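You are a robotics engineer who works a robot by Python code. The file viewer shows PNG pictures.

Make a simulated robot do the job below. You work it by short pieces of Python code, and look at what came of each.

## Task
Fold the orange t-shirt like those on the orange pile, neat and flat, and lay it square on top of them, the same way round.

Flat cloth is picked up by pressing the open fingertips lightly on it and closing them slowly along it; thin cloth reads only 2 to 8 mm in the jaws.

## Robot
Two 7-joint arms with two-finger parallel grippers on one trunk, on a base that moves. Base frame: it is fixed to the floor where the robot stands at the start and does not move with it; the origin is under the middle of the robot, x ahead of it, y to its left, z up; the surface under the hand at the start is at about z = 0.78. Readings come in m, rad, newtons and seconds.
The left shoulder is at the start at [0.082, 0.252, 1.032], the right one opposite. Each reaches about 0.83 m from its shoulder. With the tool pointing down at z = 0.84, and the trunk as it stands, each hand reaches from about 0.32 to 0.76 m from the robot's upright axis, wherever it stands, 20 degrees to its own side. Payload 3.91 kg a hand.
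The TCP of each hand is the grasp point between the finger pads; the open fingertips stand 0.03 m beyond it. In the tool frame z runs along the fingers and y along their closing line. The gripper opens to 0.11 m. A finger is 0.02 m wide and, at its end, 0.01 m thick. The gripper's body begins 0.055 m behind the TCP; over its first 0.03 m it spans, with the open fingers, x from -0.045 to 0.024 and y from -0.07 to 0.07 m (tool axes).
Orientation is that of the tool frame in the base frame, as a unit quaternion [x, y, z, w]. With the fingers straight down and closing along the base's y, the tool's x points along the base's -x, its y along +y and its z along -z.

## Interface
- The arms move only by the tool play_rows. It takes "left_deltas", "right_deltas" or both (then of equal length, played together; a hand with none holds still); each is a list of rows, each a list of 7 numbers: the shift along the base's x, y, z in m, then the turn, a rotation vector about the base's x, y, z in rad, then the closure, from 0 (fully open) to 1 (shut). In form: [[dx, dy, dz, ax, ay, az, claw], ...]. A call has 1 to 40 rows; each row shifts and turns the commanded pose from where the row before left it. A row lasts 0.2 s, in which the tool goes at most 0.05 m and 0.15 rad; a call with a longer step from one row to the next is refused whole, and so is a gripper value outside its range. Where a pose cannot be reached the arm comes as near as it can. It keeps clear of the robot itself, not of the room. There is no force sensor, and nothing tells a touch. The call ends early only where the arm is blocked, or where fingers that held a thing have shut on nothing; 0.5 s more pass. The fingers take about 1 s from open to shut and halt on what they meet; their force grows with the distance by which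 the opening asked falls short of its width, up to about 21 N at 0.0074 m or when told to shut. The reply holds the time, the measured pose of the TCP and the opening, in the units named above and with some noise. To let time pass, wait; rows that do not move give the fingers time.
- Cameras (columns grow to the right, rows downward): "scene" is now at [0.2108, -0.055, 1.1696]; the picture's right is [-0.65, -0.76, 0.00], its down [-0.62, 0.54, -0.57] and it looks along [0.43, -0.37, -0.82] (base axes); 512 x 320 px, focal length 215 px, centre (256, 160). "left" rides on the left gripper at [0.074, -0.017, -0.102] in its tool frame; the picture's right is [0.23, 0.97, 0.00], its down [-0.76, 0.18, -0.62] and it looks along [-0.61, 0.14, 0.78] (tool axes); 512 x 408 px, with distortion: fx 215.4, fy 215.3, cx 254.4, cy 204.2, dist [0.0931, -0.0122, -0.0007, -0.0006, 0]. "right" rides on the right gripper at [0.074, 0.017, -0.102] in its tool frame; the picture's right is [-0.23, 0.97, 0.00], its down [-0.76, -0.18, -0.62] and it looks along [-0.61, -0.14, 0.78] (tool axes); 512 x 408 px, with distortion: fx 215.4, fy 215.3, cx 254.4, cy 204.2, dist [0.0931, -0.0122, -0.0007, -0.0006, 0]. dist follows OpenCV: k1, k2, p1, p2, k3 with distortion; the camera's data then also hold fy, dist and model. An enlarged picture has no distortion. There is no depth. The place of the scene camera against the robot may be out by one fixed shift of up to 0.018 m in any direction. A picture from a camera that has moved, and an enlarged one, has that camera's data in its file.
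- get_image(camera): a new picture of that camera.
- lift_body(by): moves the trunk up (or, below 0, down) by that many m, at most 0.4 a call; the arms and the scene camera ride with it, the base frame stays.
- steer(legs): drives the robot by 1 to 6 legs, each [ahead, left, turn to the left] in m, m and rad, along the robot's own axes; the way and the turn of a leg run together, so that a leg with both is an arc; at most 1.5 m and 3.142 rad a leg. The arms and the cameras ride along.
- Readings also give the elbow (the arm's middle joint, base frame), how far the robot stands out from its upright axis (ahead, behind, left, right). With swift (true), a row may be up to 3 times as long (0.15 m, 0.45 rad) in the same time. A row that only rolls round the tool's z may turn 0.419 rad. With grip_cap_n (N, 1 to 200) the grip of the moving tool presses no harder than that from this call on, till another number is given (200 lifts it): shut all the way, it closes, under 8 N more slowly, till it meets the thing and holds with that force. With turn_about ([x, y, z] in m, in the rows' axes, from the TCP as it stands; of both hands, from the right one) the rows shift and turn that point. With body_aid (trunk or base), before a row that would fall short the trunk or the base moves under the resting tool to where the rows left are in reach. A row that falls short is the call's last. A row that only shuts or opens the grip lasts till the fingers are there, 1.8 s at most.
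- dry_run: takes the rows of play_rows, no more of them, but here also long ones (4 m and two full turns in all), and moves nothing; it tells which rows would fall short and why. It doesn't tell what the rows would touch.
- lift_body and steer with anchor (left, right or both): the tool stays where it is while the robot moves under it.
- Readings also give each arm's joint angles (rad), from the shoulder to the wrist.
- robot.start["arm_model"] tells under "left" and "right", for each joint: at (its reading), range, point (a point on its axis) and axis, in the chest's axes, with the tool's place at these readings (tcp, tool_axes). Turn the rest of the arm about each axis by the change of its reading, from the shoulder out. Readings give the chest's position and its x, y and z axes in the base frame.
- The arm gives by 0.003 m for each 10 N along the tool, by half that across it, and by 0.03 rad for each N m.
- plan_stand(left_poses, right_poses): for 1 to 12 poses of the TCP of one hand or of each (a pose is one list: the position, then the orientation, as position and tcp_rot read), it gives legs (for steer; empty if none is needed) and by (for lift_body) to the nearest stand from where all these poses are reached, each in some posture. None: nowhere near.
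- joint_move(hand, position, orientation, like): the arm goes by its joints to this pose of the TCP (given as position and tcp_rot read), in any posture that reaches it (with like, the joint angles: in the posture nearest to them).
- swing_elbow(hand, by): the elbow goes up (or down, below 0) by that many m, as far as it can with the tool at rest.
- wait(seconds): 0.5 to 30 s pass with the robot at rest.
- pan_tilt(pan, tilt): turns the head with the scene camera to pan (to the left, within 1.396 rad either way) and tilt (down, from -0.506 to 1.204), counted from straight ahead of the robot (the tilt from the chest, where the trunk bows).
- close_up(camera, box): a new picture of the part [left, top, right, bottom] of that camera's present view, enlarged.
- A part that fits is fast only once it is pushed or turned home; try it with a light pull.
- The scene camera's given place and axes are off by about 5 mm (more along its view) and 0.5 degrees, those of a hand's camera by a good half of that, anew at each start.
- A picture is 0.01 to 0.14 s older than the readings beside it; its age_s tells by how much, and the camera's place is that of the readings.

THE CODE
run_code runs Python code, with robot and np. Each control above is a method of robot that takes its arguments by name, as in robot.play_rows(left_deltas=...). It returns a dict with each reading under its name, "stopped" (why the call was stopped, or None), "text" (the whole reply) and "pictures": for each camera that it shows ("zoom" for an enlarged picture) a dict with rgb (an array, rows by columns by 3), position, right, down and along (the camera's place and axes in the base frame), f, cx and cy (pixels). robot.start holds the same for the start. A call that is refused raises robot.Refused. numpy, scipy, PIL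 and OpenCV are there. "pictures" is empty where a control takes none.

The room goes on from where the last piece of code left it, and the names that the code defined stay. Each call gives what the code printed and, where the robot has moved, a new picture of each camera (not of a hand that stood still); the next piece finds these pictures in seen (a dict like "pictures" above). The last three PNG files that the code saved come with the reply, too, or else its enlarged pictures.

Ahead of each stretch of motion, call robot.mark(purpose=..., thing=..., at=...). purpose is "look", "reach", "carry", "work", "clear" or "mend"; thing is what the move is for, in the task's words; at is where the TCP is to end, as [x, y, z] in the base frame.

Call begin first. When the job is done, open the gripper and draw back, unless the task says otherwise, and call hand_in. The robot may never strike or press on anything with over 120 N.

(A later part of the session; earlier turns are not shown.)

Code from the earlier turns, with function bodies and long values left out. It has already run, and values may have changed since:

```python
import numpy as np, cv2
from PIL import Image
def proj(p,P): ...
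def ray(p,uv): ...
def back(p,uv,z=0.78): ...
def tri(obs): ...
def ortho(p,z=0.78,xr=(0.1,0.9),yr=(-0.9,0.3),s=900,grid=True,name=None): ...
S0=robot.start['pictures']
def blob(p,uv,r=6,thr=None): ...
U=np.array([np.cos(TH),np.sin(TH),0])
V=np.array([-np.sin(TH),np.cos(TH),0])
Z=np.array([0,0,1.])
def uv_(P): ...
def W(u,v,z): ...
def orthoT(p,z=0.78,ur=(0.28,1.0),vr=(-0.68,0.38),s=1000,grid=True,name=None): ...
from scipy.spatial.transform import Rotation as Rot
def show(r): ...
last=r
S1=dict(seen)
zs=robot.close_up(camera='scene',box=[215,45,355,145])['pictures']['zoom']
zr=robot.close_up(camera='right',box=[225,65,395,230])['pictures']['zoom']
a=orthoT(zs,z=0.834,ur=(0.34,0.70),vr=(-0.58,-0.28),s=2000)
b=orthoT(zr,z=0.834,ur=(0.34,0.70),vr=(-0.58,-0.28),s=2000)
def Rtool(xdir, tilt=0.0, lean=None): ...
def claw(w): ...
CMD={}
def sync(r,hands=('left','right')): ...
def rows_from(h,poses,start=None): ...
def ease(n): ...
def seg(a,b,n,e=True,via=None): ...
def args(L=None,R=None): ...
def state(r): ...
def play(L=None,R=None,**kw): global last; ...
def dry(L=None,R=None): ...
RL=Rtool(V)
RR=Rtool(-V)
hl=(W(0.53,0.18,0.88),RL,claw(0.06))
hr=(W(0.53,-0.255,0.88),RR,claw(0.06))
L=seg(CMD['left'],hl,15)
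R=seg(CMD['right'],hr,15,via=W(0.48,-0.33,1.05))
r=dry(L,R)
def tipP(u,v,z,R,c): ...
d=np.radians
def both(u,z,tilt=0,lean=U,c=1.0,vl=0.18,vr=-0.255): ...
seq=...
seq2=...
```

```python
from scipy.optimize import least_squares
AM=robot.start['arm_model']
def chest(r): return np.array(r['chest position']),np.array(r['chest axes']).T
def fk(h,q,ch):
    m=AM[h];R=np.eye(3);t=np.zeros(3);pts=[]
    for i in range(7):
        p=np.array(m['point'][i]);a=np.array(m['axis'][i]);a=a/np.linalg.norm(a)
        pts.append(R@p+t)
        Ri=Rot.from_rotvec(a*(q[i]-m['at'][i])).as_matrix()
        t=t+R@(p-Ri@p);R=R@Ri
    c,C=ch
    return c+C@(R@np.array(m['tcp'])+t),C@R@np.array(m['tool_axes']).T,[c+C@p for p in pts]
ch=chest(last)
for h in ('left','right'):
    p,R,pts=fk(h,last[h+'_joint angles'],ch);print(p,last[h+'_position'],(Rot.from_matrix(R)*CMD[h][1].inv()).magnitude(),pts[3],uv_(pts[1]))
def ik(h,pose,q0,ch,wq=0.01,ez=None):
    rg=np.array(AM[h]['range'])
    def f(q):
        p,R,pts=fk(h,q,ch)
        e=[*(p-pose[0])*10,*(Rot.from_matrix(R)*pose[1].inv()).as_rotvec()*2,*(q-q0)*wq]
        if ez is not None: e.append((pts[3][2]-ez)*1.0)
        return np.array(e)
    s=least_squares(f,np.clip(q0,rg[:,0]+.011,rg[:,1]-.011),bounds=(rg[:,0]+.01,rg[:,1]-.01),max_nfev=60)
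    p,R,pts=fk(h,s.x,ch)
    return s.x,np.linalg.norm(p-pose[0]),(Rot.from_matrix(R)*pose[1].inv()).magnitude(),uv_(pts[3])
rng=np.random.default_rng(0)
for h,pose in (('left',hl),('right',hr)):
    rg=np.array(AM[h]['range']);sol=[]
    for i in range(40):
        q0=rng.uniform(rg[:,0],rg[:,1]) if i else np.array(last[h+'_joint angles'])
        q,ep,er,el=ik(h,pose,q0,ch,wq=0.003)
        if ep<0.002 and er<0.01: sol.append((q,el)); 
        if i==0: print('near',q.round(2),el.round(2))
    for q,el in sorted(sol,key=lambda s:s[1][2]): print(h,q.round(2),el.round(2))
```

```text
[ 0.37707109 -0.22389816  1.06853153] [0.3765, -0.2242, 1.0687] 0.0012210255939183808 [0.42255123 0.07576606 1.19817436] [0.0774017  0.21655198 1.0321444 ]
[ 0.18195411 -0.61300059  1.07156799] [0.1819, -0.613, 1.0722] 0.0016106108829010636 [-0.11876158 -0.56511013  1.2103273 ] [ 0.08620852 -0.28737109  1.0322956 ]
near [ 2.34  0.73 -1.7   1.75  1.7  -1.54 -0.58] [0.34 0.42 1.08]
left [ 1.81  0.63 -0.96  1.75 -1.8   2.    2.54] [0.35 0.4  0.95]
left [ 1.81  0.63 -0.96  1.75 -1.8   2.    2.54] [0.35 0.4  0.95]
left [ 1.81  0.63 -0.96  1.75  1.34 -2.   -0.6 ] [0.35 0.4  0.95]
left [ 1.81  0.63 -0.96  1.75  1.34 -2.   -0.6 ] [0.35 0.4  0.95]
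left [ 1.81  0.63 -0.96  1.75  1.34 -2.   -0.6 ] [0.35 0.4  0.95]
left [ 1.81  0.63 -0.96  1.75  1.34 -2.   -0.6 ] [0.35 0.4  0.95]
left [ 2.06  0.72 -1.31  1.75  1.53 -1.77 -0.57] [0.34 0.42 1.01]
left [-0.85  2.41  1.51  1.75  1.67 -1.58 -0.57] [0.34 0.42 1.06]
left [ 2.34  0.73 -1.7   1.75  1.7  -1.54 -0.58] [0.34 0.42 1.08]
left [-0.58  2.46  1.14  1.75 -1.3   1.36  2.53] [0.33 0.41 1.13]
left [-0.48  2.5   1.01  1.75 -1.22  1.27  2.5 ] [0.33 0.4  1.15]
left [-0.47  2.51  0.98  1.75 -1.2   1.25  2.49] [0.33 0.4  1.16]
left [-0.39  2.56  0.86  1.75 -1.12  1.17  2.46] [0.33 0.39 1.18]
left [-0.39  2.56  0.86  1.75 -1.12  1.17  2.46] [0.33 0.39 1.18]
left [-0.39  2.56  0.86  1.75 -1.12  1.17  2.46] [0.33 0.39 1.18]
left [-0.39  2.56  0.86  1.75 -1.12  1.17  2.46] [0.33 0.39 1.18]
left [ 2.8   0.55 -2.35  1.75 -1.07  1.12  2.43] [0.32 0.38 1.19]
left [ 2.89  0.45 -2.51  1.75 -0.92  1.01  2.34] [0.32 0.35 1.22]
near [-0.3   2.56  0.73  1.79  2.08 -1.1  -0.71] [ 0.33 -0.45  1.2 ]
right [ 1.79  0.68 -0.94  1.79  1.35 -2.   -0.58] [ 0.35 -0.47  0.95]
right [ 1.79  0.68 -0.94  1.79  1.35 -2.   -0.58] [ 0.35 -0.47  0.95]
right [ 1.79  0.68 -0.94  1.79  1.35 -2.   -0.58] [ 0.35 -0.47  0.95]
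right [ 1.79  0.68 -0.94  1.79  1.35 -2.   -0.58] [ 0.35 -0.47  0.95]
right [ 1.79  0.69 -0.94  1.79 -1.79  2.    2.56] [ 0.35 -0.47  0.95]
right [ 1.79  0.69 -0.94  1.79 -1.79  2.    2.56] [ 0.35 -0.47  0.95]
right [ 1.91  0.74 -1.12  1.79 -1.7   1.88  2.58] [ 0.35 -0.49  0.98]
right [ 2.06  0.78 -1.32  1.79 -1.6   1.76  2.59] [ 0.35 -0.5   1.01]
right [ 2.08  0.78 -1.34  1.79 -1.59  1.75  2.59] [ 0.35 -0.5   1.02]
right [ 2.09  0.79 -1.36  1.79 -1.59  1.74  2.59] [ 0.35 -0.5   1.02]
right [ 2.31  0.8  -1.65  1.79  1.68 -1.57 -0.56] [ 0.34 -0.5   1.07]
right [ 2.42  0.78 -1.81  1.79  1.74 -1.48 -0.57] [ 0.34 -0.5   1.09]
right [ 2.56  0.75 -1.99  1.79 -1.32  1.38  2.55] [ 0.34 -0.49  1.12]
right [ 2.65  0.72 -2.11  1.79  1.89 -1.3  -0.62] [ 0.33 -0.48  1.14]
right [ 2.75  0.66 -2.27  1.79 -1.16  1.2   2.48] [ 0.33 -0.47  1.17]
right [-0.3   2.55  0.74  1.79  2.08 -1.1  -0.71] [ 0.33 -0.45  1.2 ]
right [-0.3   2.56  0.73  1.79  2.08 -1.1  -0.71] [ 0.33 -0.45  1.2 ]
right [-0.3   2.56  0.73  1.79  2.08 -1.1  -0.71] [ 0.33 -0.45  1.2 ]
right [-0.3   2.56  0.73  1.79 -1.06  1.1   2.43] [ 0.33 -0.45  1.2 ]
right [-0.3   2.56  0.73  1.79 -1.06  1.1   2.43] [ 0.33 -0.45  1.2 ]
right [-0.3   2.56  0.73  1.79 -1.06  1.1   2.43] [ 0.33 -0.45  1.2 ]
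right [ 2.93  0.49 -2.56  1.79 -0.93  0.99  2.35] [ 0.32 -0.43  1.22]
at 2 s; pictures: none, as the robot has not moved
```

```python
qr,ep,er,el=ik('right',hr,np.array([2.3,0.8,-1.65,1.79,1.68,-1.57,-0.56]),ch,wq=0.003)
q0=np.array(last['right_joint angles'])
for t in np.linspace(0,1,11):
    p,R,pts=fk('right',q0+(qr-q0)*t,ch)
    print('%.1f'%t,'tcp',uv_(p).round(3),'z',uv_(R[:,2]).round(2),'elbow',uv_(pts[3]).round(3),'wrist',uv_(pts[5]).round(3))
ql=np.array([2.34,0.73,-1.7,1.75,1.7,-1.54,-0.58]);q2=qr.copy()
seq=[both(0.53,0.78),both(0.68,1.01,20),both(0.55,0.88,35),both(0.43,0.79,45),both(0.40,0.86,30),both(0.615,0.78),both(0.43,1.0),both(0.52,0.88,15,-U),both(0.60,0.79,20,-U),both(0.60,0.79,30,-U),both(0.64,0.83,15,-U),(tipP(0.595,-0.045,0.78,Rtool(U),0.5),tipP(0.44,-0.045,0.78,Rtool(-U),0.5)),(tipP(0.595,-0.045,1.08,Rtool(U),0.5),tipP(0.44,-0.045,1.08,Rtool(-U),0.5))]
for a,b in seq:
    ql,e1,r1,el1=ik('left',a,ql,ch);q2,e2,r2,el2=ik('right',b,q2,ch)
    print(ql.round(2),'%.3f %.2f'%(e1,r1),el1.round(2),'|',q2.round(2),'%.3f %.2f'%(e2,r2),el2.round(2))
```

```text
0.0 tcp [ 0.39  -0.507  1.072] z [-0.    0.01 -1.  ] elbow [ 0.092 -0.57   1.21 ] wrist [ 0.39  -0.509  1.262]
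0.1 tcp [ 0.383 -0.534  1.036] z [ 0.02  0.11 -0.99] elbow [ 0.078 -0.593  1.167] wrist [ 0.379 -0.555  1.225]
0.2 tcp [ 0.387 -0.542  0.995] z [ 0.03  0.21 -0.98] elbow [ 0.079 -0.609  1.122] wrist [ 0.38  -0.581  1.181]
0.3 tcp [ 0.399 -0.532  0.955] z [ 0.03  0.29 -0.96] elbow [ 0.092 -0.618  1.079] wrist [ 0.394 -0.588  1.137]
0.4 tcp [ 0.42  -0.507  0.92 ] z [ 0.01  0.35 -0.94] elbow [ 0.117 -0.62   1.042] wrist [ 0.417 -0.574  1.098]
0.5 tcp [ 0.443 -0.469  0.894] z [-0.02  0.39 -0.92] elbow [ 0.152 -0.615  1.015] wrist [ 0.447 -0.542  1.069]
0.6 tcp [ 0.467 -0.423  0.877] z [-0.05  0.38 -0.92] elbow [ 0.193 -0.602  1.   ] wrist [ 0.478 -0.496  1.052]
0.7 tcp [ 0.489 -0.374  0.869] z [-0.08  0.34 -0.94] elbow [ 0.236 -0.584  0.998] wrist [ 0.504 -0.439  1.047]
0.8 tcp [ 0.506 -0.327  0.868] z [-0.09  0.26 -0.96] elbow [ 0.278 -0.56   1.009] wrist [ 0.522 -0.376  1.051]
0.9 tcp [ 0.519 -0.286  0.872] z [-0.06  0.15 -0.99] elbow [ 0.314 -0.532  1.033] wrist [ 0.531 -0.314  1.06 ]
1.0 tcp [ 0.53  -0.255  0.88 ] z [ 0.  0. -1.] elbow [ 0.342 -0.5    1.066] wrist [ 0.53  -0.255  1.07 ]
[ 2.23  0.73 -1.76  1.76  1.59 -1.42 -0.57] 0.000 0.00 [0.34 0.42 1.04] | [ 2.2   0.79 -1.71  1.8   1.57 -1.45 -0.55] 0.000 0.00 [ 0.34 -0.5   1.04]
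[ 2.53  0.5  -1.63  1.21  1.61 -1.53 -0.87] 0.000 0.00 [0.36 0.35 1.14] | [ 2.51  0.56 -1.58  1.27  1.57 -1.56 -0.85] 0.000 0.00 [ 0.37 -0.44  1.13]
[ 2.33  0.9  -1.67  2.18  1.08 -1.37 -0.24] 0.000 0.00 [0.3  0.46 1.07] | [ 2.3   0.96 -1.63  2.22  1.07 -1.39 -0.25] 0.000 0.00 [ 0.3  -0.54  1.06]
[ 2.23  0.89 -2.03  2.5   0.55 -1.44  0.22] 0.033 0.08 [0.3  0.46 1.03] | [ 2.18  0.94 -1.97  2.5   0.57 -1.46  0.18] 0.040 0.10 [ 0.31 -0.54  1.02]
[ 2.69  0.91 -2.01  2.5   1.32 -1.32  0.02] 0.023 0.11 [0.27 0.47 1.13] | [ 2.61  0.98 -1.92  2.5   1.34 -1.4  -0.02] 0.028 0.13 [ 0.28 -0.55  1.11]
[ 2.28  0.53 -1.86  1.34  1.72 -1.37 -0.81] 0.000 0.00 [0.38 0.37 1.06] | [ 2.26  0.6  -1.82  1.39  1.68 -1.39 -0.79] 0.000 0.00 [ 0.38 -0.45  1.05]
[ 2.75  0.83 -1.68  1.98  2.06 -1.71 -0.42] 0.000 0.00 [0.28 0.45 1.16] | [ 2.72  0.88 -1.64  2.01  2.05 -1.74 -0.39] 0.000 0.00 [ 0.29 -0.52  1.15]
[ 2.44  0.62 -1.81  1.53  2.   -1.68 -0.71] 0.000 0.00 [0.35 0.39 1.1 ] | [ 2.42  0.69 -1.77  1.57  1.97 -1.71 -0.69] 0.000 0.00 [ 0.36 -0.47  1.1 ]
[ 2.22  0.35 -1.85  0.92  1.95 -1.7  -1.04] 0.000 0.00 [0.4  0.31 1.04] | [ 2.22  0.43 -1.82  1.    1.92 -1.7  -1.01] 0.000 0.00 [ 0.4  -0.39  1.04]
[ 2.15  0.15 -1.86  0.48  1.98 -1.92 -1.25] 0.000 0.00 [0.41 0.24 1.02] | [ 2.16  0.26 -1.82  0.63  1.97 -1.9  -1.18] 0.000 0.00 [ 0.42 -0.34  1.02]
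[ 2.27  0.25 -1.83  0.71  1.92 -1.73 -1.15] 0.000 0.00 [0.4  0.28 1.06] | [ 2.27  0.34 -1.8   0.81  1.89 -1.73 -1.1 ] 0.000 0.00 [ 0.41 -0.37  1.06]
[ 2.21  0.02 -1.77  1.07  1.71 -1.42 -2.12] 0.000 0.00 [0.41 0.2  1.04] | [ 2.24  0.29 -1.75  1.86  1.59 -1.4   1.58] 0.000 0.00 [ 0.41 -0.35  1.05]
[ 2.65 -0.24 -1.58  0.41  1.89 -1.95 -2.45] 0.000 0.00 [0.36 0.11 1.18] | [ 2.67  0.23 -1.39  1.52  2.07 -1.87  1.43] 0.000 0.00 [ 0.37 -0.33  1.2 ]
at 2 s; pictures: none, as the robot has not moved
```

```python
hr2=(W(0.53,-0.255,0.97),RR,0.0)
qr,ep,er,el=ik('right',hr2,np.array([2.45,0.8,-1.65,1.79,1.8,-1.65,-0.56]),ch,wq=0.003)
zs_=[fk('right',q0+(qr-q0)*t,ch) for t in np.linspace(0,1,21)]
print(qr.round(2),min(s[0][2] for s in zs_),min(uv_(s[2][3])[1] for s in zs_))
robot.mark(purpose='reach',thing='orange t-shirt, hem on the near fold line',at=W(0.53,0.18,0.87).tolist())
robot.pan_tilt(pan=-0.03,tilt=0.9)
hl=(W(0.53,0.178,0.87),RL,claw(0.06))
play(L=seg(CMD['left'],hl,13,via=W(0.5,0.13,1.02)))
robot.mark(purpose='reach',thing='orange t-shirt, shoulder on the near fold line',at=W(0.53,-0.255,0.87).tolist())
r=robot.joint_move(hand='right',position=hr2[0].tolist(),orientation=RR.as_quat().tolist(),like=qr.tolist())
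CMD['right']=hr2; state(r)
hr=(W(0.53,-0.255,0.87),RR,claw(0.06))
if r['stopped'] is None: play(R=seg(CMD['right'],hr,5))
```

```text
[ 2.49  0.76 -1.63  1.72  1.83 -1.7  -0.59] 0.9250032471496058 -0.6201021733946571
Traceback (most recent call last):
  File "code13", line 9, in <module>
    play(L=seg(CMD['left'],hl,13,via=W(0.5,0.13,1.02)))
    ~~~~^^^^^^^^^^^^^^^^^^^^^^^^^^^^^^^^^^^^^^^^^^^^^^^
  File "code9", line 42, in play
    r=robot.play_rows(**args(L,R),**kw)
Refused: row 6 steps farther than a row can; nothing moved
at 4 s; pictures: scene
```

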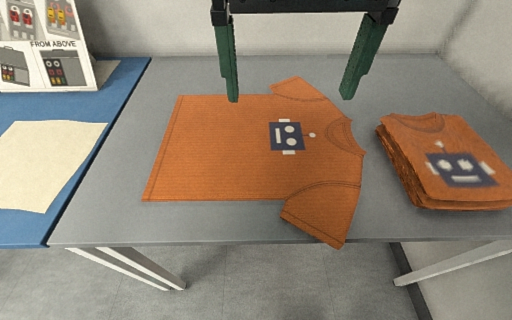

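```python
S2=dict(seen)
play(L=seg(CMD['left'],hl,15,via=W(0.5,0.13,1.02)))
robot.mark(purpose='reach',thing='orange t-shirt, shoulder on the near fold line',at=W(0.53,-0.255,0.87).tolist())
r=robot.joint_move(hand='right',position=hr2[0].tolist(),orientation=RR.as_quat().tolist(),like=qr.tolist())
CMD['right']=hr2; state(r)
hr=(W(0.53,-0.255,0.87),RR,claw(0.06))
if r['stopped'] is None: play(R=seg(CMD['right'],hr,5))
```

```text
left uvz [0.5296 0.1777 0.8698] tip [0.5295 0.1778 0.8398] err [-0.4 -0.3 -0.2] rot err 0.007 w 0.059 elbow [0.341 0.42  1.043] q [2.197, 0.731, -1.536, 1.756, 1.609, -1.627, -0.569]
right uvz [ 0.3893 -0.5076  1.0719] tip [ 0.3893 -0.5074  1.0419] err [-0.2 -0.5 -0.3] rot err 0.000 w 0.11 elbow [ 0.091 -0.57   1.21 ] q [0.759, 2.117, 0.099, 1.82, 2.176, -1.682, 0.265]
t 7.4 stopped None chest [0.0478, -0.0571, 1.0434] out [0.59, 0.32, 0.52, 0.61]
left uvz [0.5296 0.1775 0.8702] tip [0.5295 0.1775 0.8402] err [-0.4 -0.5  0.2] rot err 0.007 w 0.059 elbow [0.341 0.42  1.045] q [2.217, 0.731, -1.555, 1.756, 1.62, -1.618, -0.567]
right uvz [ 0.5298 -0.2556  0.9696] tip [ 0.5298 -0.2555  0.9396] err [-0.2 -0.6 -0.4] rot err 0.005 w 0.11 elbow [ 0.34  -0.493  1.103] q [2.442, 0.768, -1.564, 1.721, 1.801, -1.733, -0.583]
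t 12.4 stopped None chest [0.048, -0.0572, 1.0423] out [0.6, 0.32, 0.52, 0.53]
left uvz [0.5296 0.1777 0.8701] tip [0.5295 0.1778 0.8401] err [-0.4 -0.3  0.1] rot err 0.007 w 0.059 elbow [0.341 0.42  1.046] q [2.213, 0.731, -1.557, 1.754, 1.618, -1.614, -0.567]
right uvz [ 0.5296 -0.2549  0.8699] tip [ 0.5296 -0.2548  0.8399] err [-0.4  0.1 -0.1] rot err 0.003 w 0.0598 elbow [ 0.342 -0.501  1.059] q [2.272, 0.798, -1.635, 1.798, 1.651, -1.564, -0.559]
t 13.9 stopped None chest [0.0476, -0.057, 1.0437] out [0.59, 0.32, 0.52, 0.54]
at 14 s; pictures: scene, right, left
```

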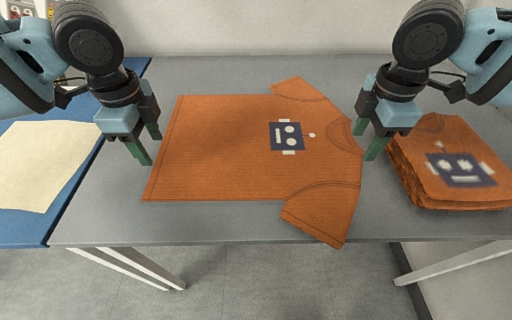

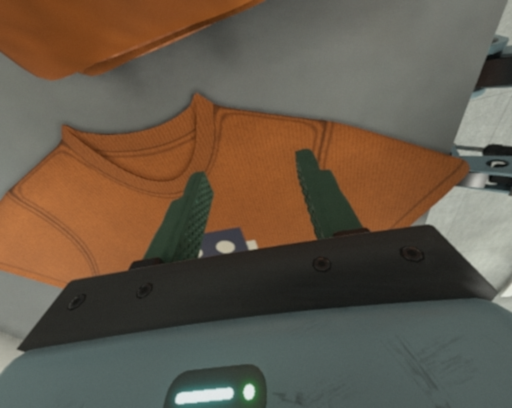

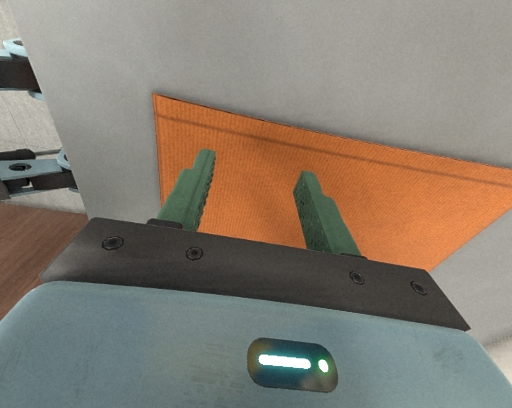

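```python
S3=dict(seen)
a=orthoT(S3['left'],z=0.785,ur=(0.40,0.85),vr=(0.02,0.26),s=2000)
b=orthoT(S3['right'],z=0.785,ur=(0.40,0.85),vr=(-0.36,-0.08),s=2000)
Image.fromarray(np.hstack([a,b])).save('a.png')
orthoT(S2['scene'],z=0.785,name='b.png')
print('hem corner',[ (uv_(t[0]).round(4),t[1]) for t in [tri([(S3['left'],(152.5,94)),(S1['left'],(399.5,137))]),tri([(S3['left'],(152.5,94)),(S0['left'],(283.6,127.2))])]])
print('collar near',[ (uv_(t[0]).round(4),t[1]) for t in [tri([(S3['right'],(195.5,91)),(S0['right'],(257.7,110))])]])
print('collar far',[ (uv_(t[0]).round(4),t[1]) for t in [tri([(S3['right'],(63.5,124)),(S0['right'],(248.3,172))])]])
for h in ('left','right'):
    p=np.array(last[h+'_position']);Q=Rot.from_quat(last[h+'_tcp_rot']);w=last[h+'_gripper_width']
    print(h,[proj(S3[h],p+Q.apply([x,s*w/2,0.03])).round(1) for s in(-1,1) for x in (-0.005,0.005)])
robot.close_up(camera='left',box=[140,80,340,230]);
```

```text
hem corner [(array([0.4447, 0.1935, 0.785 ]), [0.0003, 0.0003]), (array([0.4408, 0.1901, 0.7739]), [0.0003, 0.0003])]
collar near [(array([ 0.5703, -0.2949,  0.7497]), [0.005, 0.005])]
collar far [(array([ 0.6723, -0.299 ,  0.7918]), [0.001, 0.001])]
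left [array([211.3, 167.2]), array([212.9, 154. ]), array([292.4, 183.7]), array([297.3, 172. ])]
right [array([216.4, 184.2]), array([211.5, 172.5]), array([299. , 167.6]), array([297.5, 154.3])]
at 14 s; pictures: a.png, b.png
```

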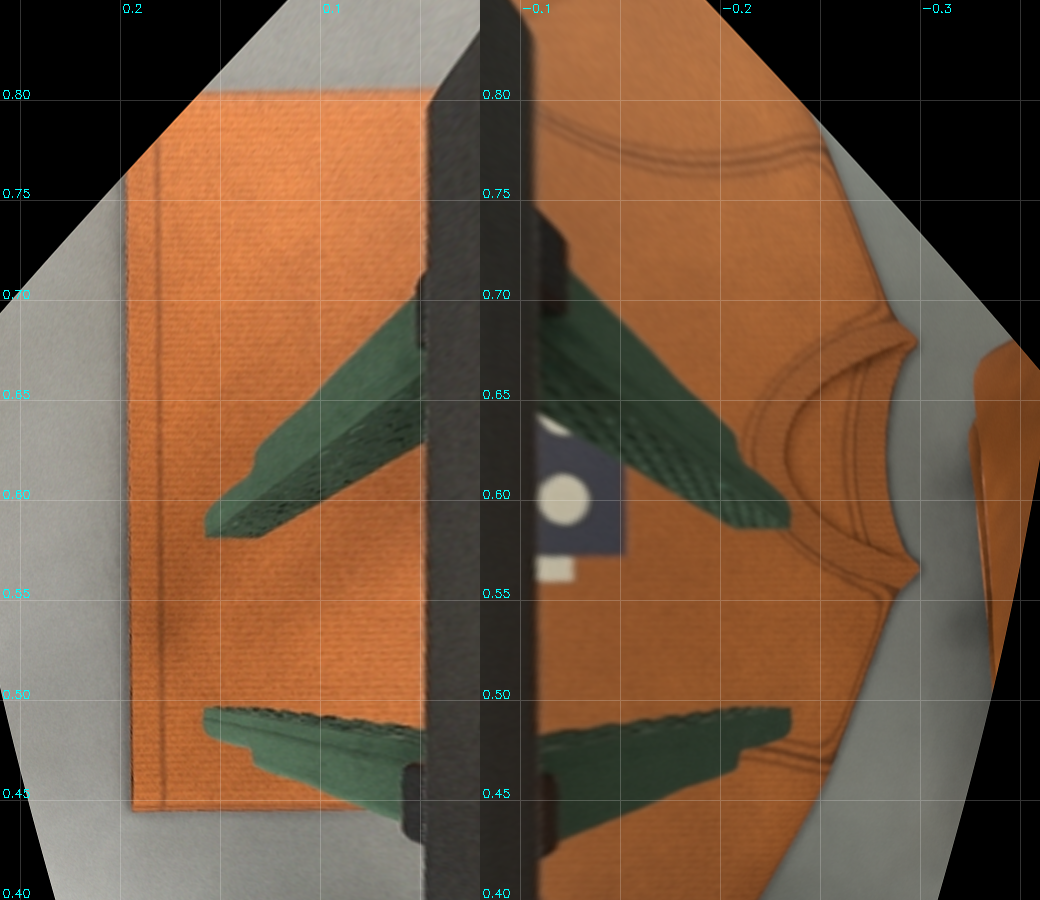

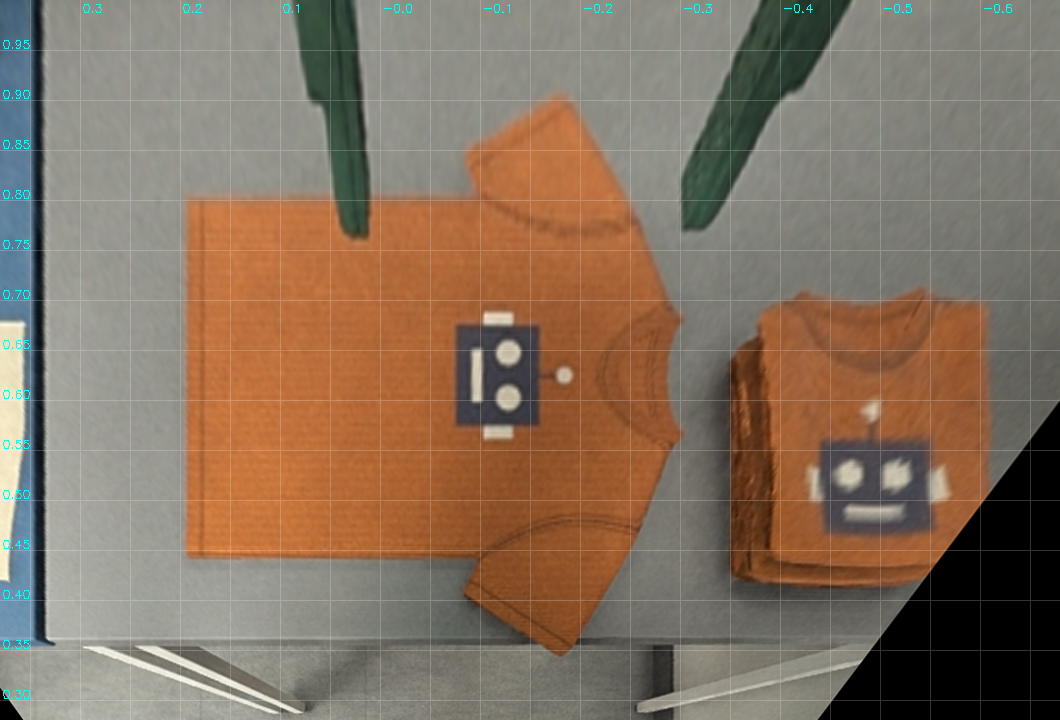

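```python
def tip(h): return uv_(CMD[h][0]+CMD[h][1].apply([0,0,0.03]))
gl=tipP(0.526,0.179,0.780,RL,claw(0.06));gr=tipP(0.526,-0.258,0.780,RR,claw(0.06))
robot.mark(purpose='reach',thing='orange t-shirt, near fold line',at=gl[0].tolist())
def slowend(a,b,fr=(0.2,0.48,0.72,0.87,0.95,1.0)):
    rv=(b[1]*a[1].inv()).as_rotvec()
    return [(a[0]+(b[0]-a[0])*t,Rot.from_rotvec(rv*t)*a[1],a[2]+(b[2]-a[2])*t) for t in fr]
r=play(slowend(CMD['left'],gl),slowend(CMD['right'],gr))
```

```text
left uvz [0.526  0.1781 0.8139] tip [0.526  0.1782 0.7839] err [-0.  -0.9  3.9] rot err 0.004 w 0.059 elbow [0.339 0.423 1.019] q [2.11, 0.738, -1.59, 1.77, 1.52, -1.529, -0.559]
right uvz [ 0.5255 -0.2583  0.8112] tip [ 0.5255 -0.2582  0.7812] err [-0.5 -0.3  1.2] rot err 0.006 w 0.0598 elbow [ 0.341 -0.503  1.034] q [2.182, 0.81, -1.693, 1.813, 1.559, -1.457, -0.552]
t 15.4 stopped None chest [0.0469, -0.0566, 1.0443] out [0.58, 0.32, 0.52, 0.54]
at 15 s; pictures: scene, right, left
```

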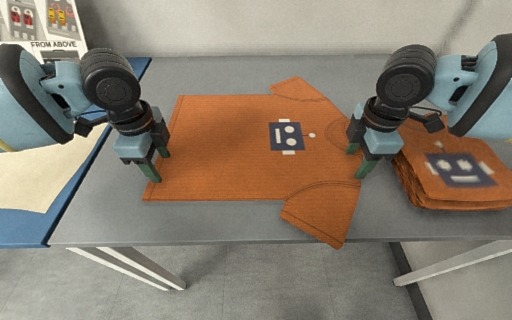

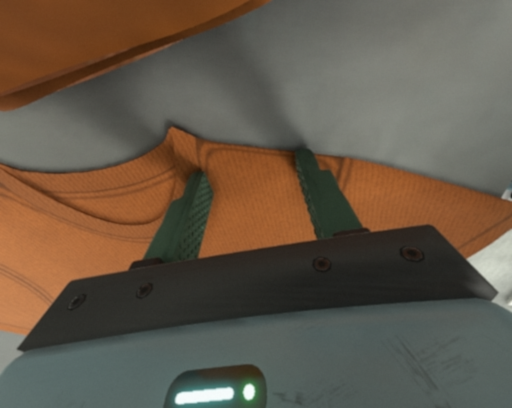

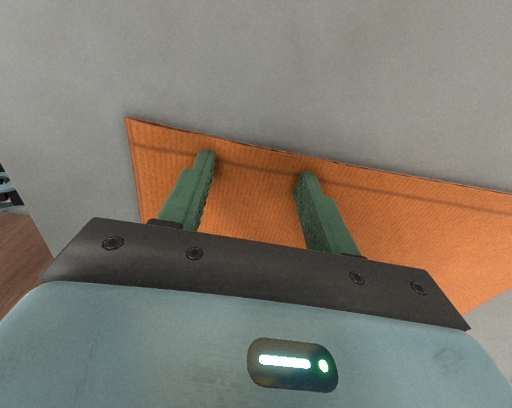

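```python
robot.mark(purpose='work',thing='orange t-shirt, pinch the near fold line',at=gl[0].tolist())
def closing(h,dz=0.0,w0=0.06,n=9):
    p,R,c=CMD[h]; p=p+dz*Z
    return [(p,R,claw(w)) for w in np.linspace(w0,0.014,n+1)[1:]]+[(p,R,1.0)]
r=play(closing('left',0.0012),closing('right',-0.001))
```

```text
left uvz [0.5257 0.1778 0.8141] tip [0.5258 0.1778 0.7841] err [-0.3 -1.2  2.9] rot err 0.006 w 0.0061 elbow [0.339 0.423 1.018] q [2.108, 0.74, -1.587, 1.775, 1.52, -1.527, -0.557]
right uvz [ 0.5256 -0.2586  0.8113] tip [ 0.5258 -0.2585  0.7813] err [-0.4 -0.6  2.3] rot err 0.009 w 0.006 elbow [ 0.34  -0.504  1.034] q [2.18, 0.812, -1.689, 1.815, 1.555, -1.457, -0.546]
t 23.7 stopped None chest [0.0471, -0.0566, 1.0442] out [0.58, 0.32, 0.52, 0.54]
at 24 s; pictures: scene, right, left
```

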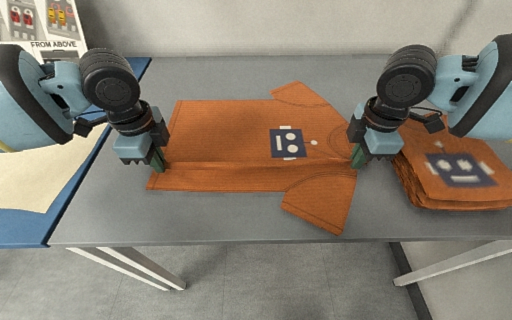

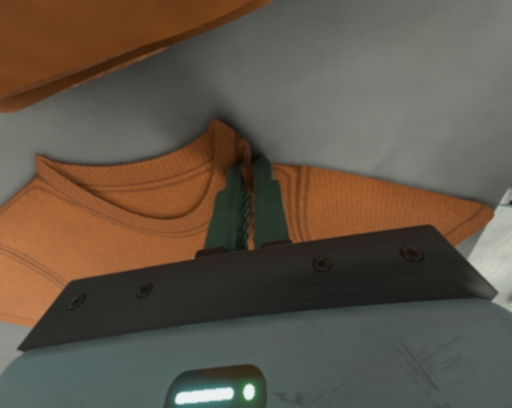

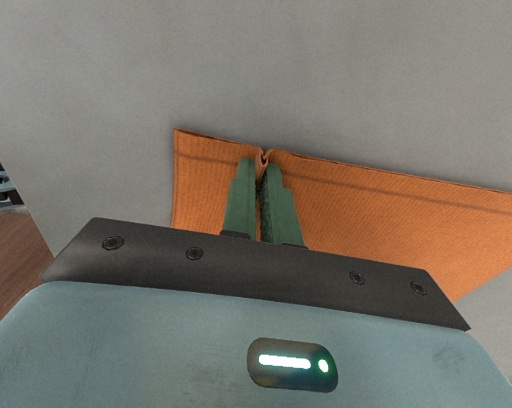

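```python
robot.close_up(camera='left',box=[220,125,305,193]);
robot.close_up(camera='right',box=[200,110,310,200]);
robot.close_up(camera='scene',box=[130,70,390,240]);
```

```text
at 24 s; pictures: 033_zoom.png, 034_zoom.png, 035_zoom.png
```

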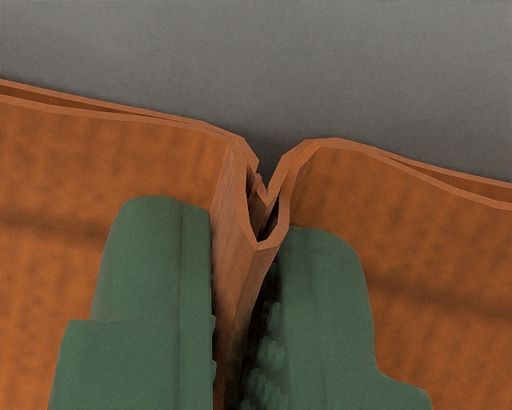

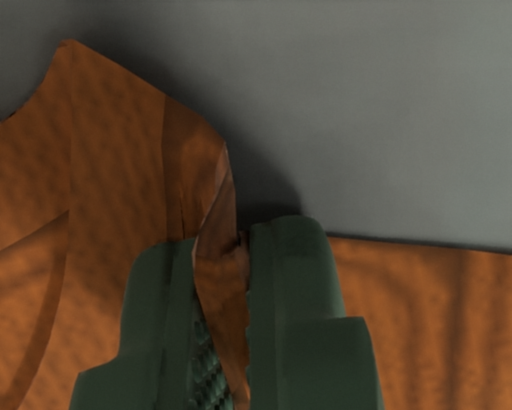

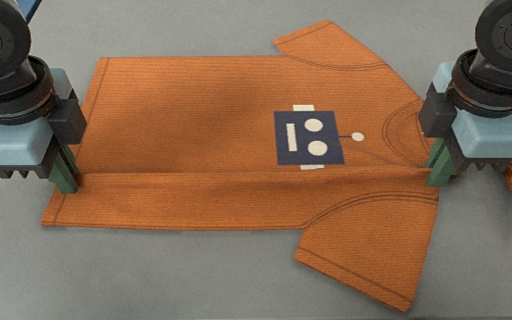

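```python
VL,VR=0.180,-0.259
def both(u,z,tilt=0,lean=U,c=1.0,vl=None,vr=None,du=0):
    return tipP(u+du,VL if vl is None else vl,z,Rtool(V,d(tilt),lean),c),tipP(u-du,VR if vr is None else vr,z,Rtool(-V,d(tilt),lean),c)
a,b=both(0.67,1.005,15)
robot.mark(purpose='work',thing='orange t-shirt, fold the near side under',at=a[0].tolist())
L=seg(CMD['left'],a,12,via=W(0.56,VL,0.93));R=seg(CMD['right'],b,12,via=W(0.56,VR,0.93))
dry(L,R)
r=play(L,R)
```

```text
every row is in reach
left uvz [0.6615 0.1788 1.0344] tip [0.6693 0.1788 1.0054] err [-0.8 -1.2  0.4] rot err 0.003 w 0.0046 elbow [0.371 0.347 1.123] q [2.456, 0.475, -1.487, 1.168, 1.559, -1.667, -0.895]
right uvz [ 0.6623 -0.259   1.0346] tip [ 0.67   -0.2589  1.0056] err [0.1 0.  0.6] rot err 0.003 w 0.0048 elbow [ 0.373 -0.43   1.128] q [2.489, 0.545, -1.541, 1.211, 1.6, -1.651, -0.887]
t 26.7 stopped None chest [0.0481, -0.057, 1.0421] out [0.7, 0.32, 0.45, 0.47]
at 27 s; pictures: scene, right, left
```

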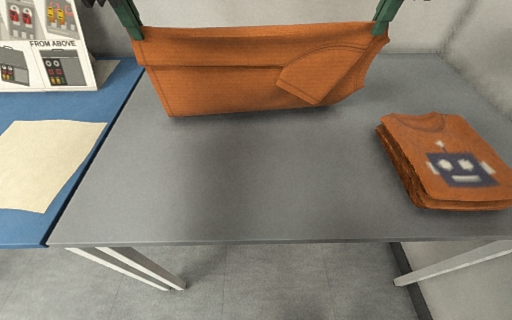

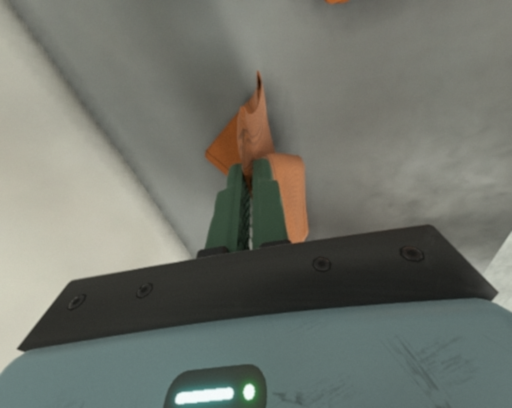

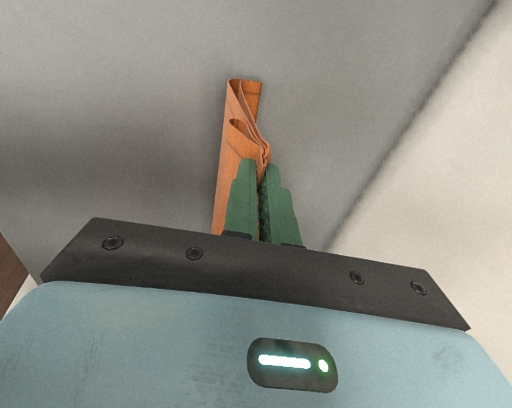

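```python
S4=dict(seen)
robot.close_up(camera='scene',box=[120,0,410,135]);
robot.close_up(camera='left',box=[185,65,315,200]);
robot.close_up(camera='right',box=[180,60,330,245]);
print(uv_(back(S4['scene'],[(168,117),(250,112),(325,106)],0.783)))
def backu(p,uv,u):
    dd=ray(p,uv);t=(u-p['position']@U)/(dd@U);return uv_(p['position']+dd*t[:,None])
print(backu(S4['scene'],[(137,65),(280,66),(315,106),(277,83),(260,26),(143,27),(375,22)],0.665))
```

```text
[[ 0.69968247  0.19980204  0.783     ]
 [ 0.71782388 -0.02587981  0.783     ]
 [ 0.74164889 -0.24270448  0.783     ]]
[[ 0.665       0.20156714  0.94937153]
 [ 0.665      -0.09182149  0.94504182]
 [ 0.665      -0.18671478  0.84250513]
 [ 0.665      -0.08858653  0.90594201]
 [ 0.665      -0.04922721  1.02007823]
 [ 0.665       0.16057745  1.01952299]
 [ 0.665      -0.25482068  1.02548687]]
at 28 s; pictures: 039_zoom.png, 040_zoom.png, 041_zoom.png
```

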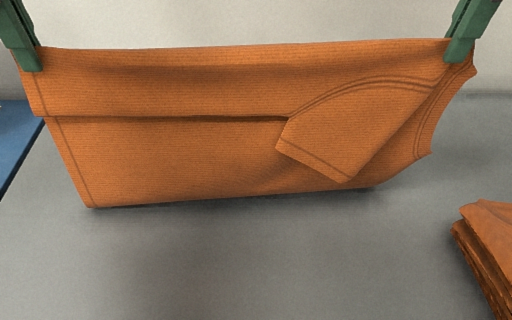

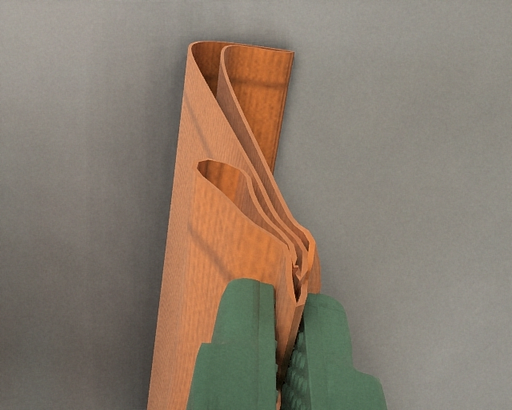

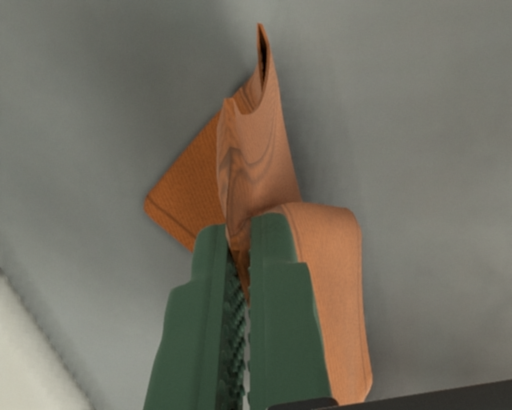

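```python
def path(keys,lean,**kw):
    L=[];R=[]
    for u,z,t in keys:
        a,b=both(u,z,t,lean,**kw);L.append(a);R.append(b)
    return L,R
k1=[(0.665,0.997,15),(0.654,0.980,16),(0.638,0.960,18),(0.617,0.943,20),(0.594,0.927,22),(0.571,0.911,24),(0.549,0.895,26),(0.532,0.882,27),(0.524,0.876,28)]
k2=[(0.516,0.870,28),(0.500,0.857,29),(0.481,0.842,30),(0.463,0.827,30),(0.447,0.812,30),(0.436,0.800,30),(0.431,0.794,30),(0.43,0.792,30)]
L,R=path(k1+k2,U);dry(L,R)
robot.mark(purpose='work',thing='orange t-shirt, fold the near side under',at=L[-1][0].tolist())
r=play(*path(k1,U))
robot.close_up(camera='scene',box=[110,50,400,230]);
```

```text
left hand would fall short: row 16 (row 16: joint 4 at its end (1 is at the shoulder); short by 0.009 m and 0.0 rad; the last pose is in reach with the trunk moved by 0.05 m; with body_aid the robot looks for a place from which the rows are in reach)
right hand would fall short: row 15, 16 (row 15: joint 4 at its end (1 is at the shoulder); short by 0.018 m and 0.0 rad; the last pose is in reach with the trunk moved by 0.05 m; with body_aid the robot looks for a place from which the rows are in reach)
left uvz [0.5092 0.1794 0.9026] tip [0.5232 0.1794 0.876 ] err [-0.7 -0.6  0.1] rot err 0.006 w 0.0046 elbow [0.301 0.464 1.055] q [2.258, 0.906, -1.553, 2.189, 1.21, -1.47, -0.29]
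right uvz [ 0.5099 -0.2591  0.9031] tip [ 0.5239 -0.2591  0.8766] err [-0.  -0.1  0.6] rot err 0.005 w 0.0048 elbow [ 0.3   -0.542  1.066] q [2.328, 0.972, -1.63, 2.222, 1.223, -1.436, -0.272]
t 30.3 stopped None chest [0.0477, -0.057, 1.044] out [0.54, 0.32, 0.56, 0.58]
at 31 s; pictures: scene, right, left, 044_zoom.png
```

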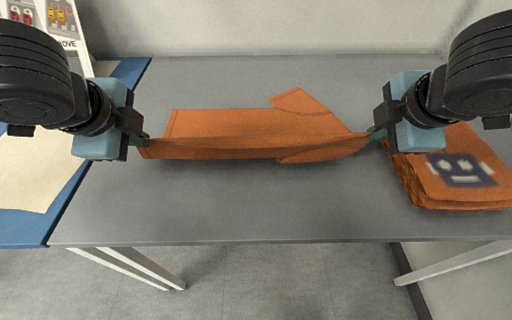

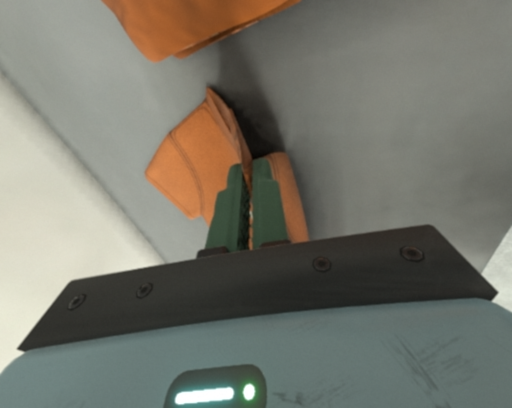

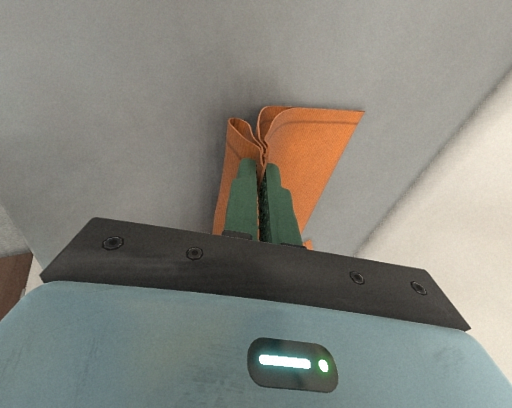

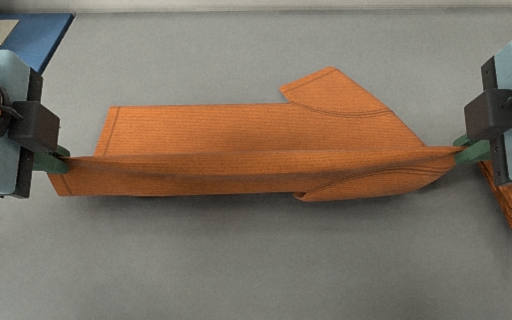

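```python
print(uv_(back(seen['scene'],[(173,109),(270,107)],0.785)))
k2=[(0.519,0.869,28),(0.509,0.855,27),(0.494,0.841,26),(0.476,0.828,25),(0.459,0.815,24),(0.444,0.803,23),(0.434,0.795,22),(0.43,0.792,22)]
L,R=path(k2,U);R=[(p-0.002*Z*(i+1)/8,Q,c) for i,(p,Q,c) in enumerate(R)]
r=dry(L,R)
if 'every row' in r['text']:
    r=play(L,R)
    robot.close_up(camera='left',box=[200,100,400,230]);
```

```text
[[ 0.73327441  0.1937288   0.785     ]
 [ 0.73839784 -0.08326454  0.785     ]]
every row is in reach
left uvz [0.4184 0.1794 0.8202] tip [0.4297 0.1794 0.7924] err [-0.3 -0.6  0.4] rot err 0.003 w 0.0046 elbow [0.282 0.48  1.019] q [2.114, 0.984, -1.662, 2.449, 1.066, -1.47, -0.087]
right uvz [ 0.4187 -0.2591  0.8181] tip [ 0.4299 -0.2591  0.7903] err [-0.1 -0.1  0.3] rot err 0.003 w 0.0048 elbow [ 0.282 -0.558  1.031] q [2.187, 1.049, -1.754, 2.48, 1.063, -1.428, -0.065]
t 33.1 stopped None chest [0.0477, -0.057, 1.0435] out [0.45, 0.32, 0.58, 0.59]
at 33 s; pictures: scene, right, left, 048_zoom.png
```

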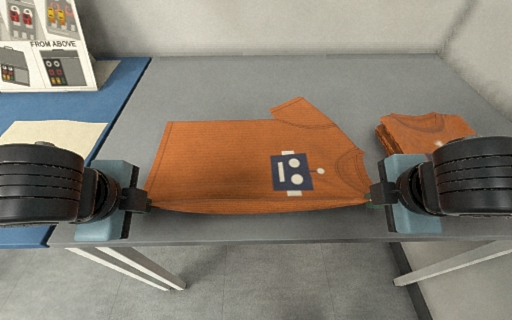

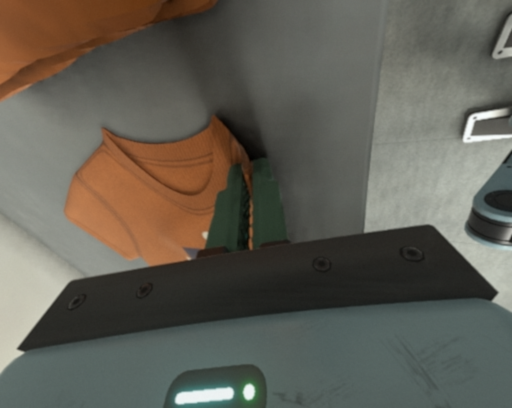

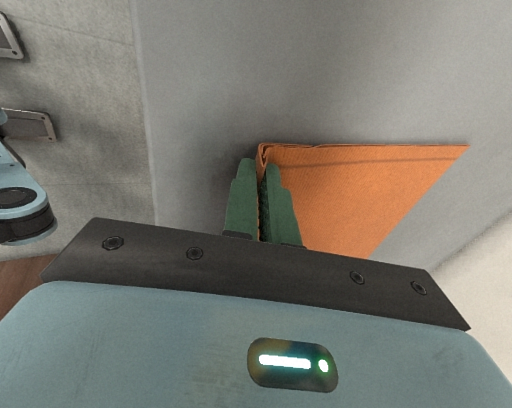

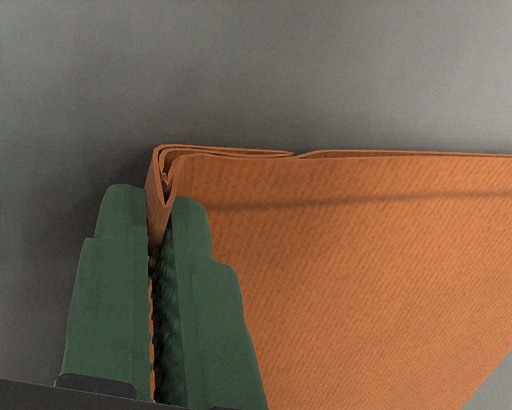

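```python
robot.mark(purpose='clear',thing='orange t-shirt, near fold',at=W(0.425,VL,0.87).tolist())
keys=[(0.430,0.793,22,0.016),(0.428,0.795,21,0.028),(0.425,0.798,19,0.04),(0.422,0.803,17,0.05),(0.420,0.815,14,0.056),(0.422,0.835,11,0.06)]
L=[];R=[]
for u,z,t,w in keys:
    a,b=both(u,z,t,U,claw(w));L.append(a);R.append(b)
dry(L,R)
r=play(L,R)
a,b=both(0.605,0.845,0,U,claw(0.06))
robot.mark(purpose='reach',thing='orange t-shirt, far fold line',at=a[0].tolist())
r=play(seg(CMD['left'],a,7,via=W(0.48,VL,0.905)),seg(CMD['right'],b,7,via=W(0.48,VR,0.905)))
S5=r['pictures']
```

```text
every row is in reach
left uvz [0.4156 0.1791 0.8645] tip [0.4212 0.1791 0.835 ] err [-0.7 -0.9  0.1] rot err 0.004 w 0.06 elbow [0.289 0.474 1.048] q [2.234, 0.955, -1.585, 2.34, 1.445, -1.536, -0.201]
right uvz [ 0.416  -0.26    0.8648] tip [ 0.4218 -0.26    0.8354] err [-0.3 -1.   0.4] rot err 0.005 w 0.0599 elbow [ 0.285 -0.554  1.063] q [2.328, 1.028, -1.688, 2.375, 1.457, -1.487, -0.195]
t 34.9 stopped None chest [0.0477, -0.057, 1.0444] out [0.46, 0.32, 0.57, 0.59]
left uvz [0.6044 0.1794 0.8745] tip [0.6042 0.1794 0.8445] err [-0.6 -0.6 -0.5] rot err 0.008 w 0.06 elbow [0.369 0.377 1.052] q [2.217, 0.578, -1.573, 1.388, 1.618, -1.609, -0.782]
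right uvz [ 0.604  -0.2591  0.875 ] tip [ 0.6038 -0.2591  0.845 ] err [-1.  -0.1  0. ] rot err 0.005 w 0.0599 elbow [ 0.37  -0.46   1.063] q [2.265, 0.648, -1.649, 1.44, 1.658, -1.571, -0.764]
t 36.8 stopped None chest [0.0472, -0.0567, 1.0471] out [0.66, 0.32, 0.48, 0.5]
at 37 s; pictures: scene, right, left
```

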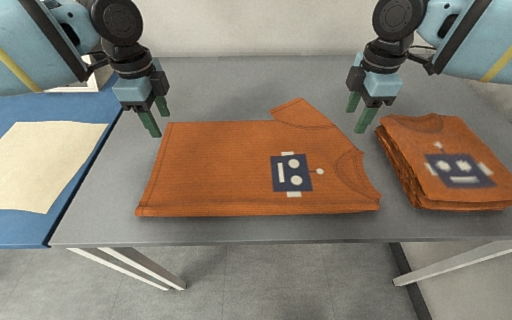

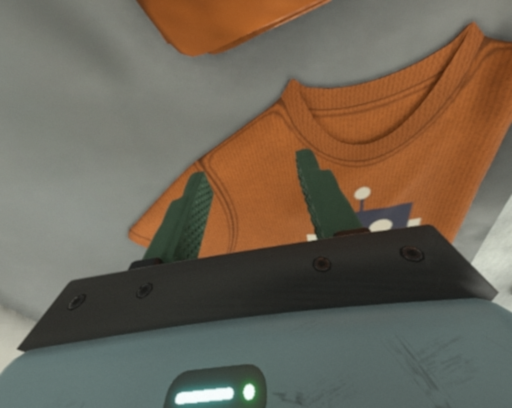

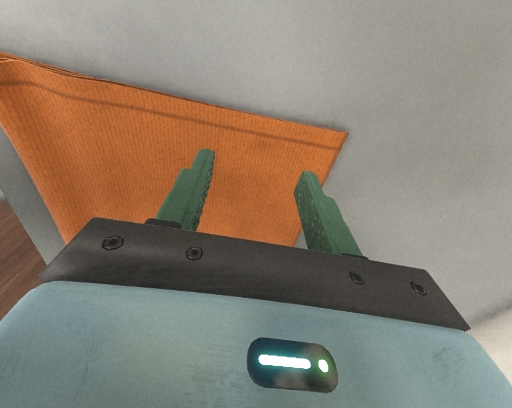

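```python
S5=dict(seen)
a=orthoT(S5['left'],z=0.786,ur=(0.36,0.81),vr=(0.02,0.26),s=2000)
b=orthoT(S5['right'],z=0.786,ur=(0.36,0.81),vr=(-0.36,-0.08),s=2000)
Image.fromarray(np.hstack([a,b])).save('a.png')
zs=robot.close_up(camera='scene',box=[120,80,400,240])['pictures']['zoom']
orthoT(zs,z=0.787,ur=(0.36,0.82),vr=(-0.34,0.24),s=2000,name='b.png')
Image.fromarray(zs['rgb']).resize((1024,int(zs['rgb'].shape[0]*2))).save('c.png')
```

```text
at 37 s; pictures: a.png, b.png, c.png
```

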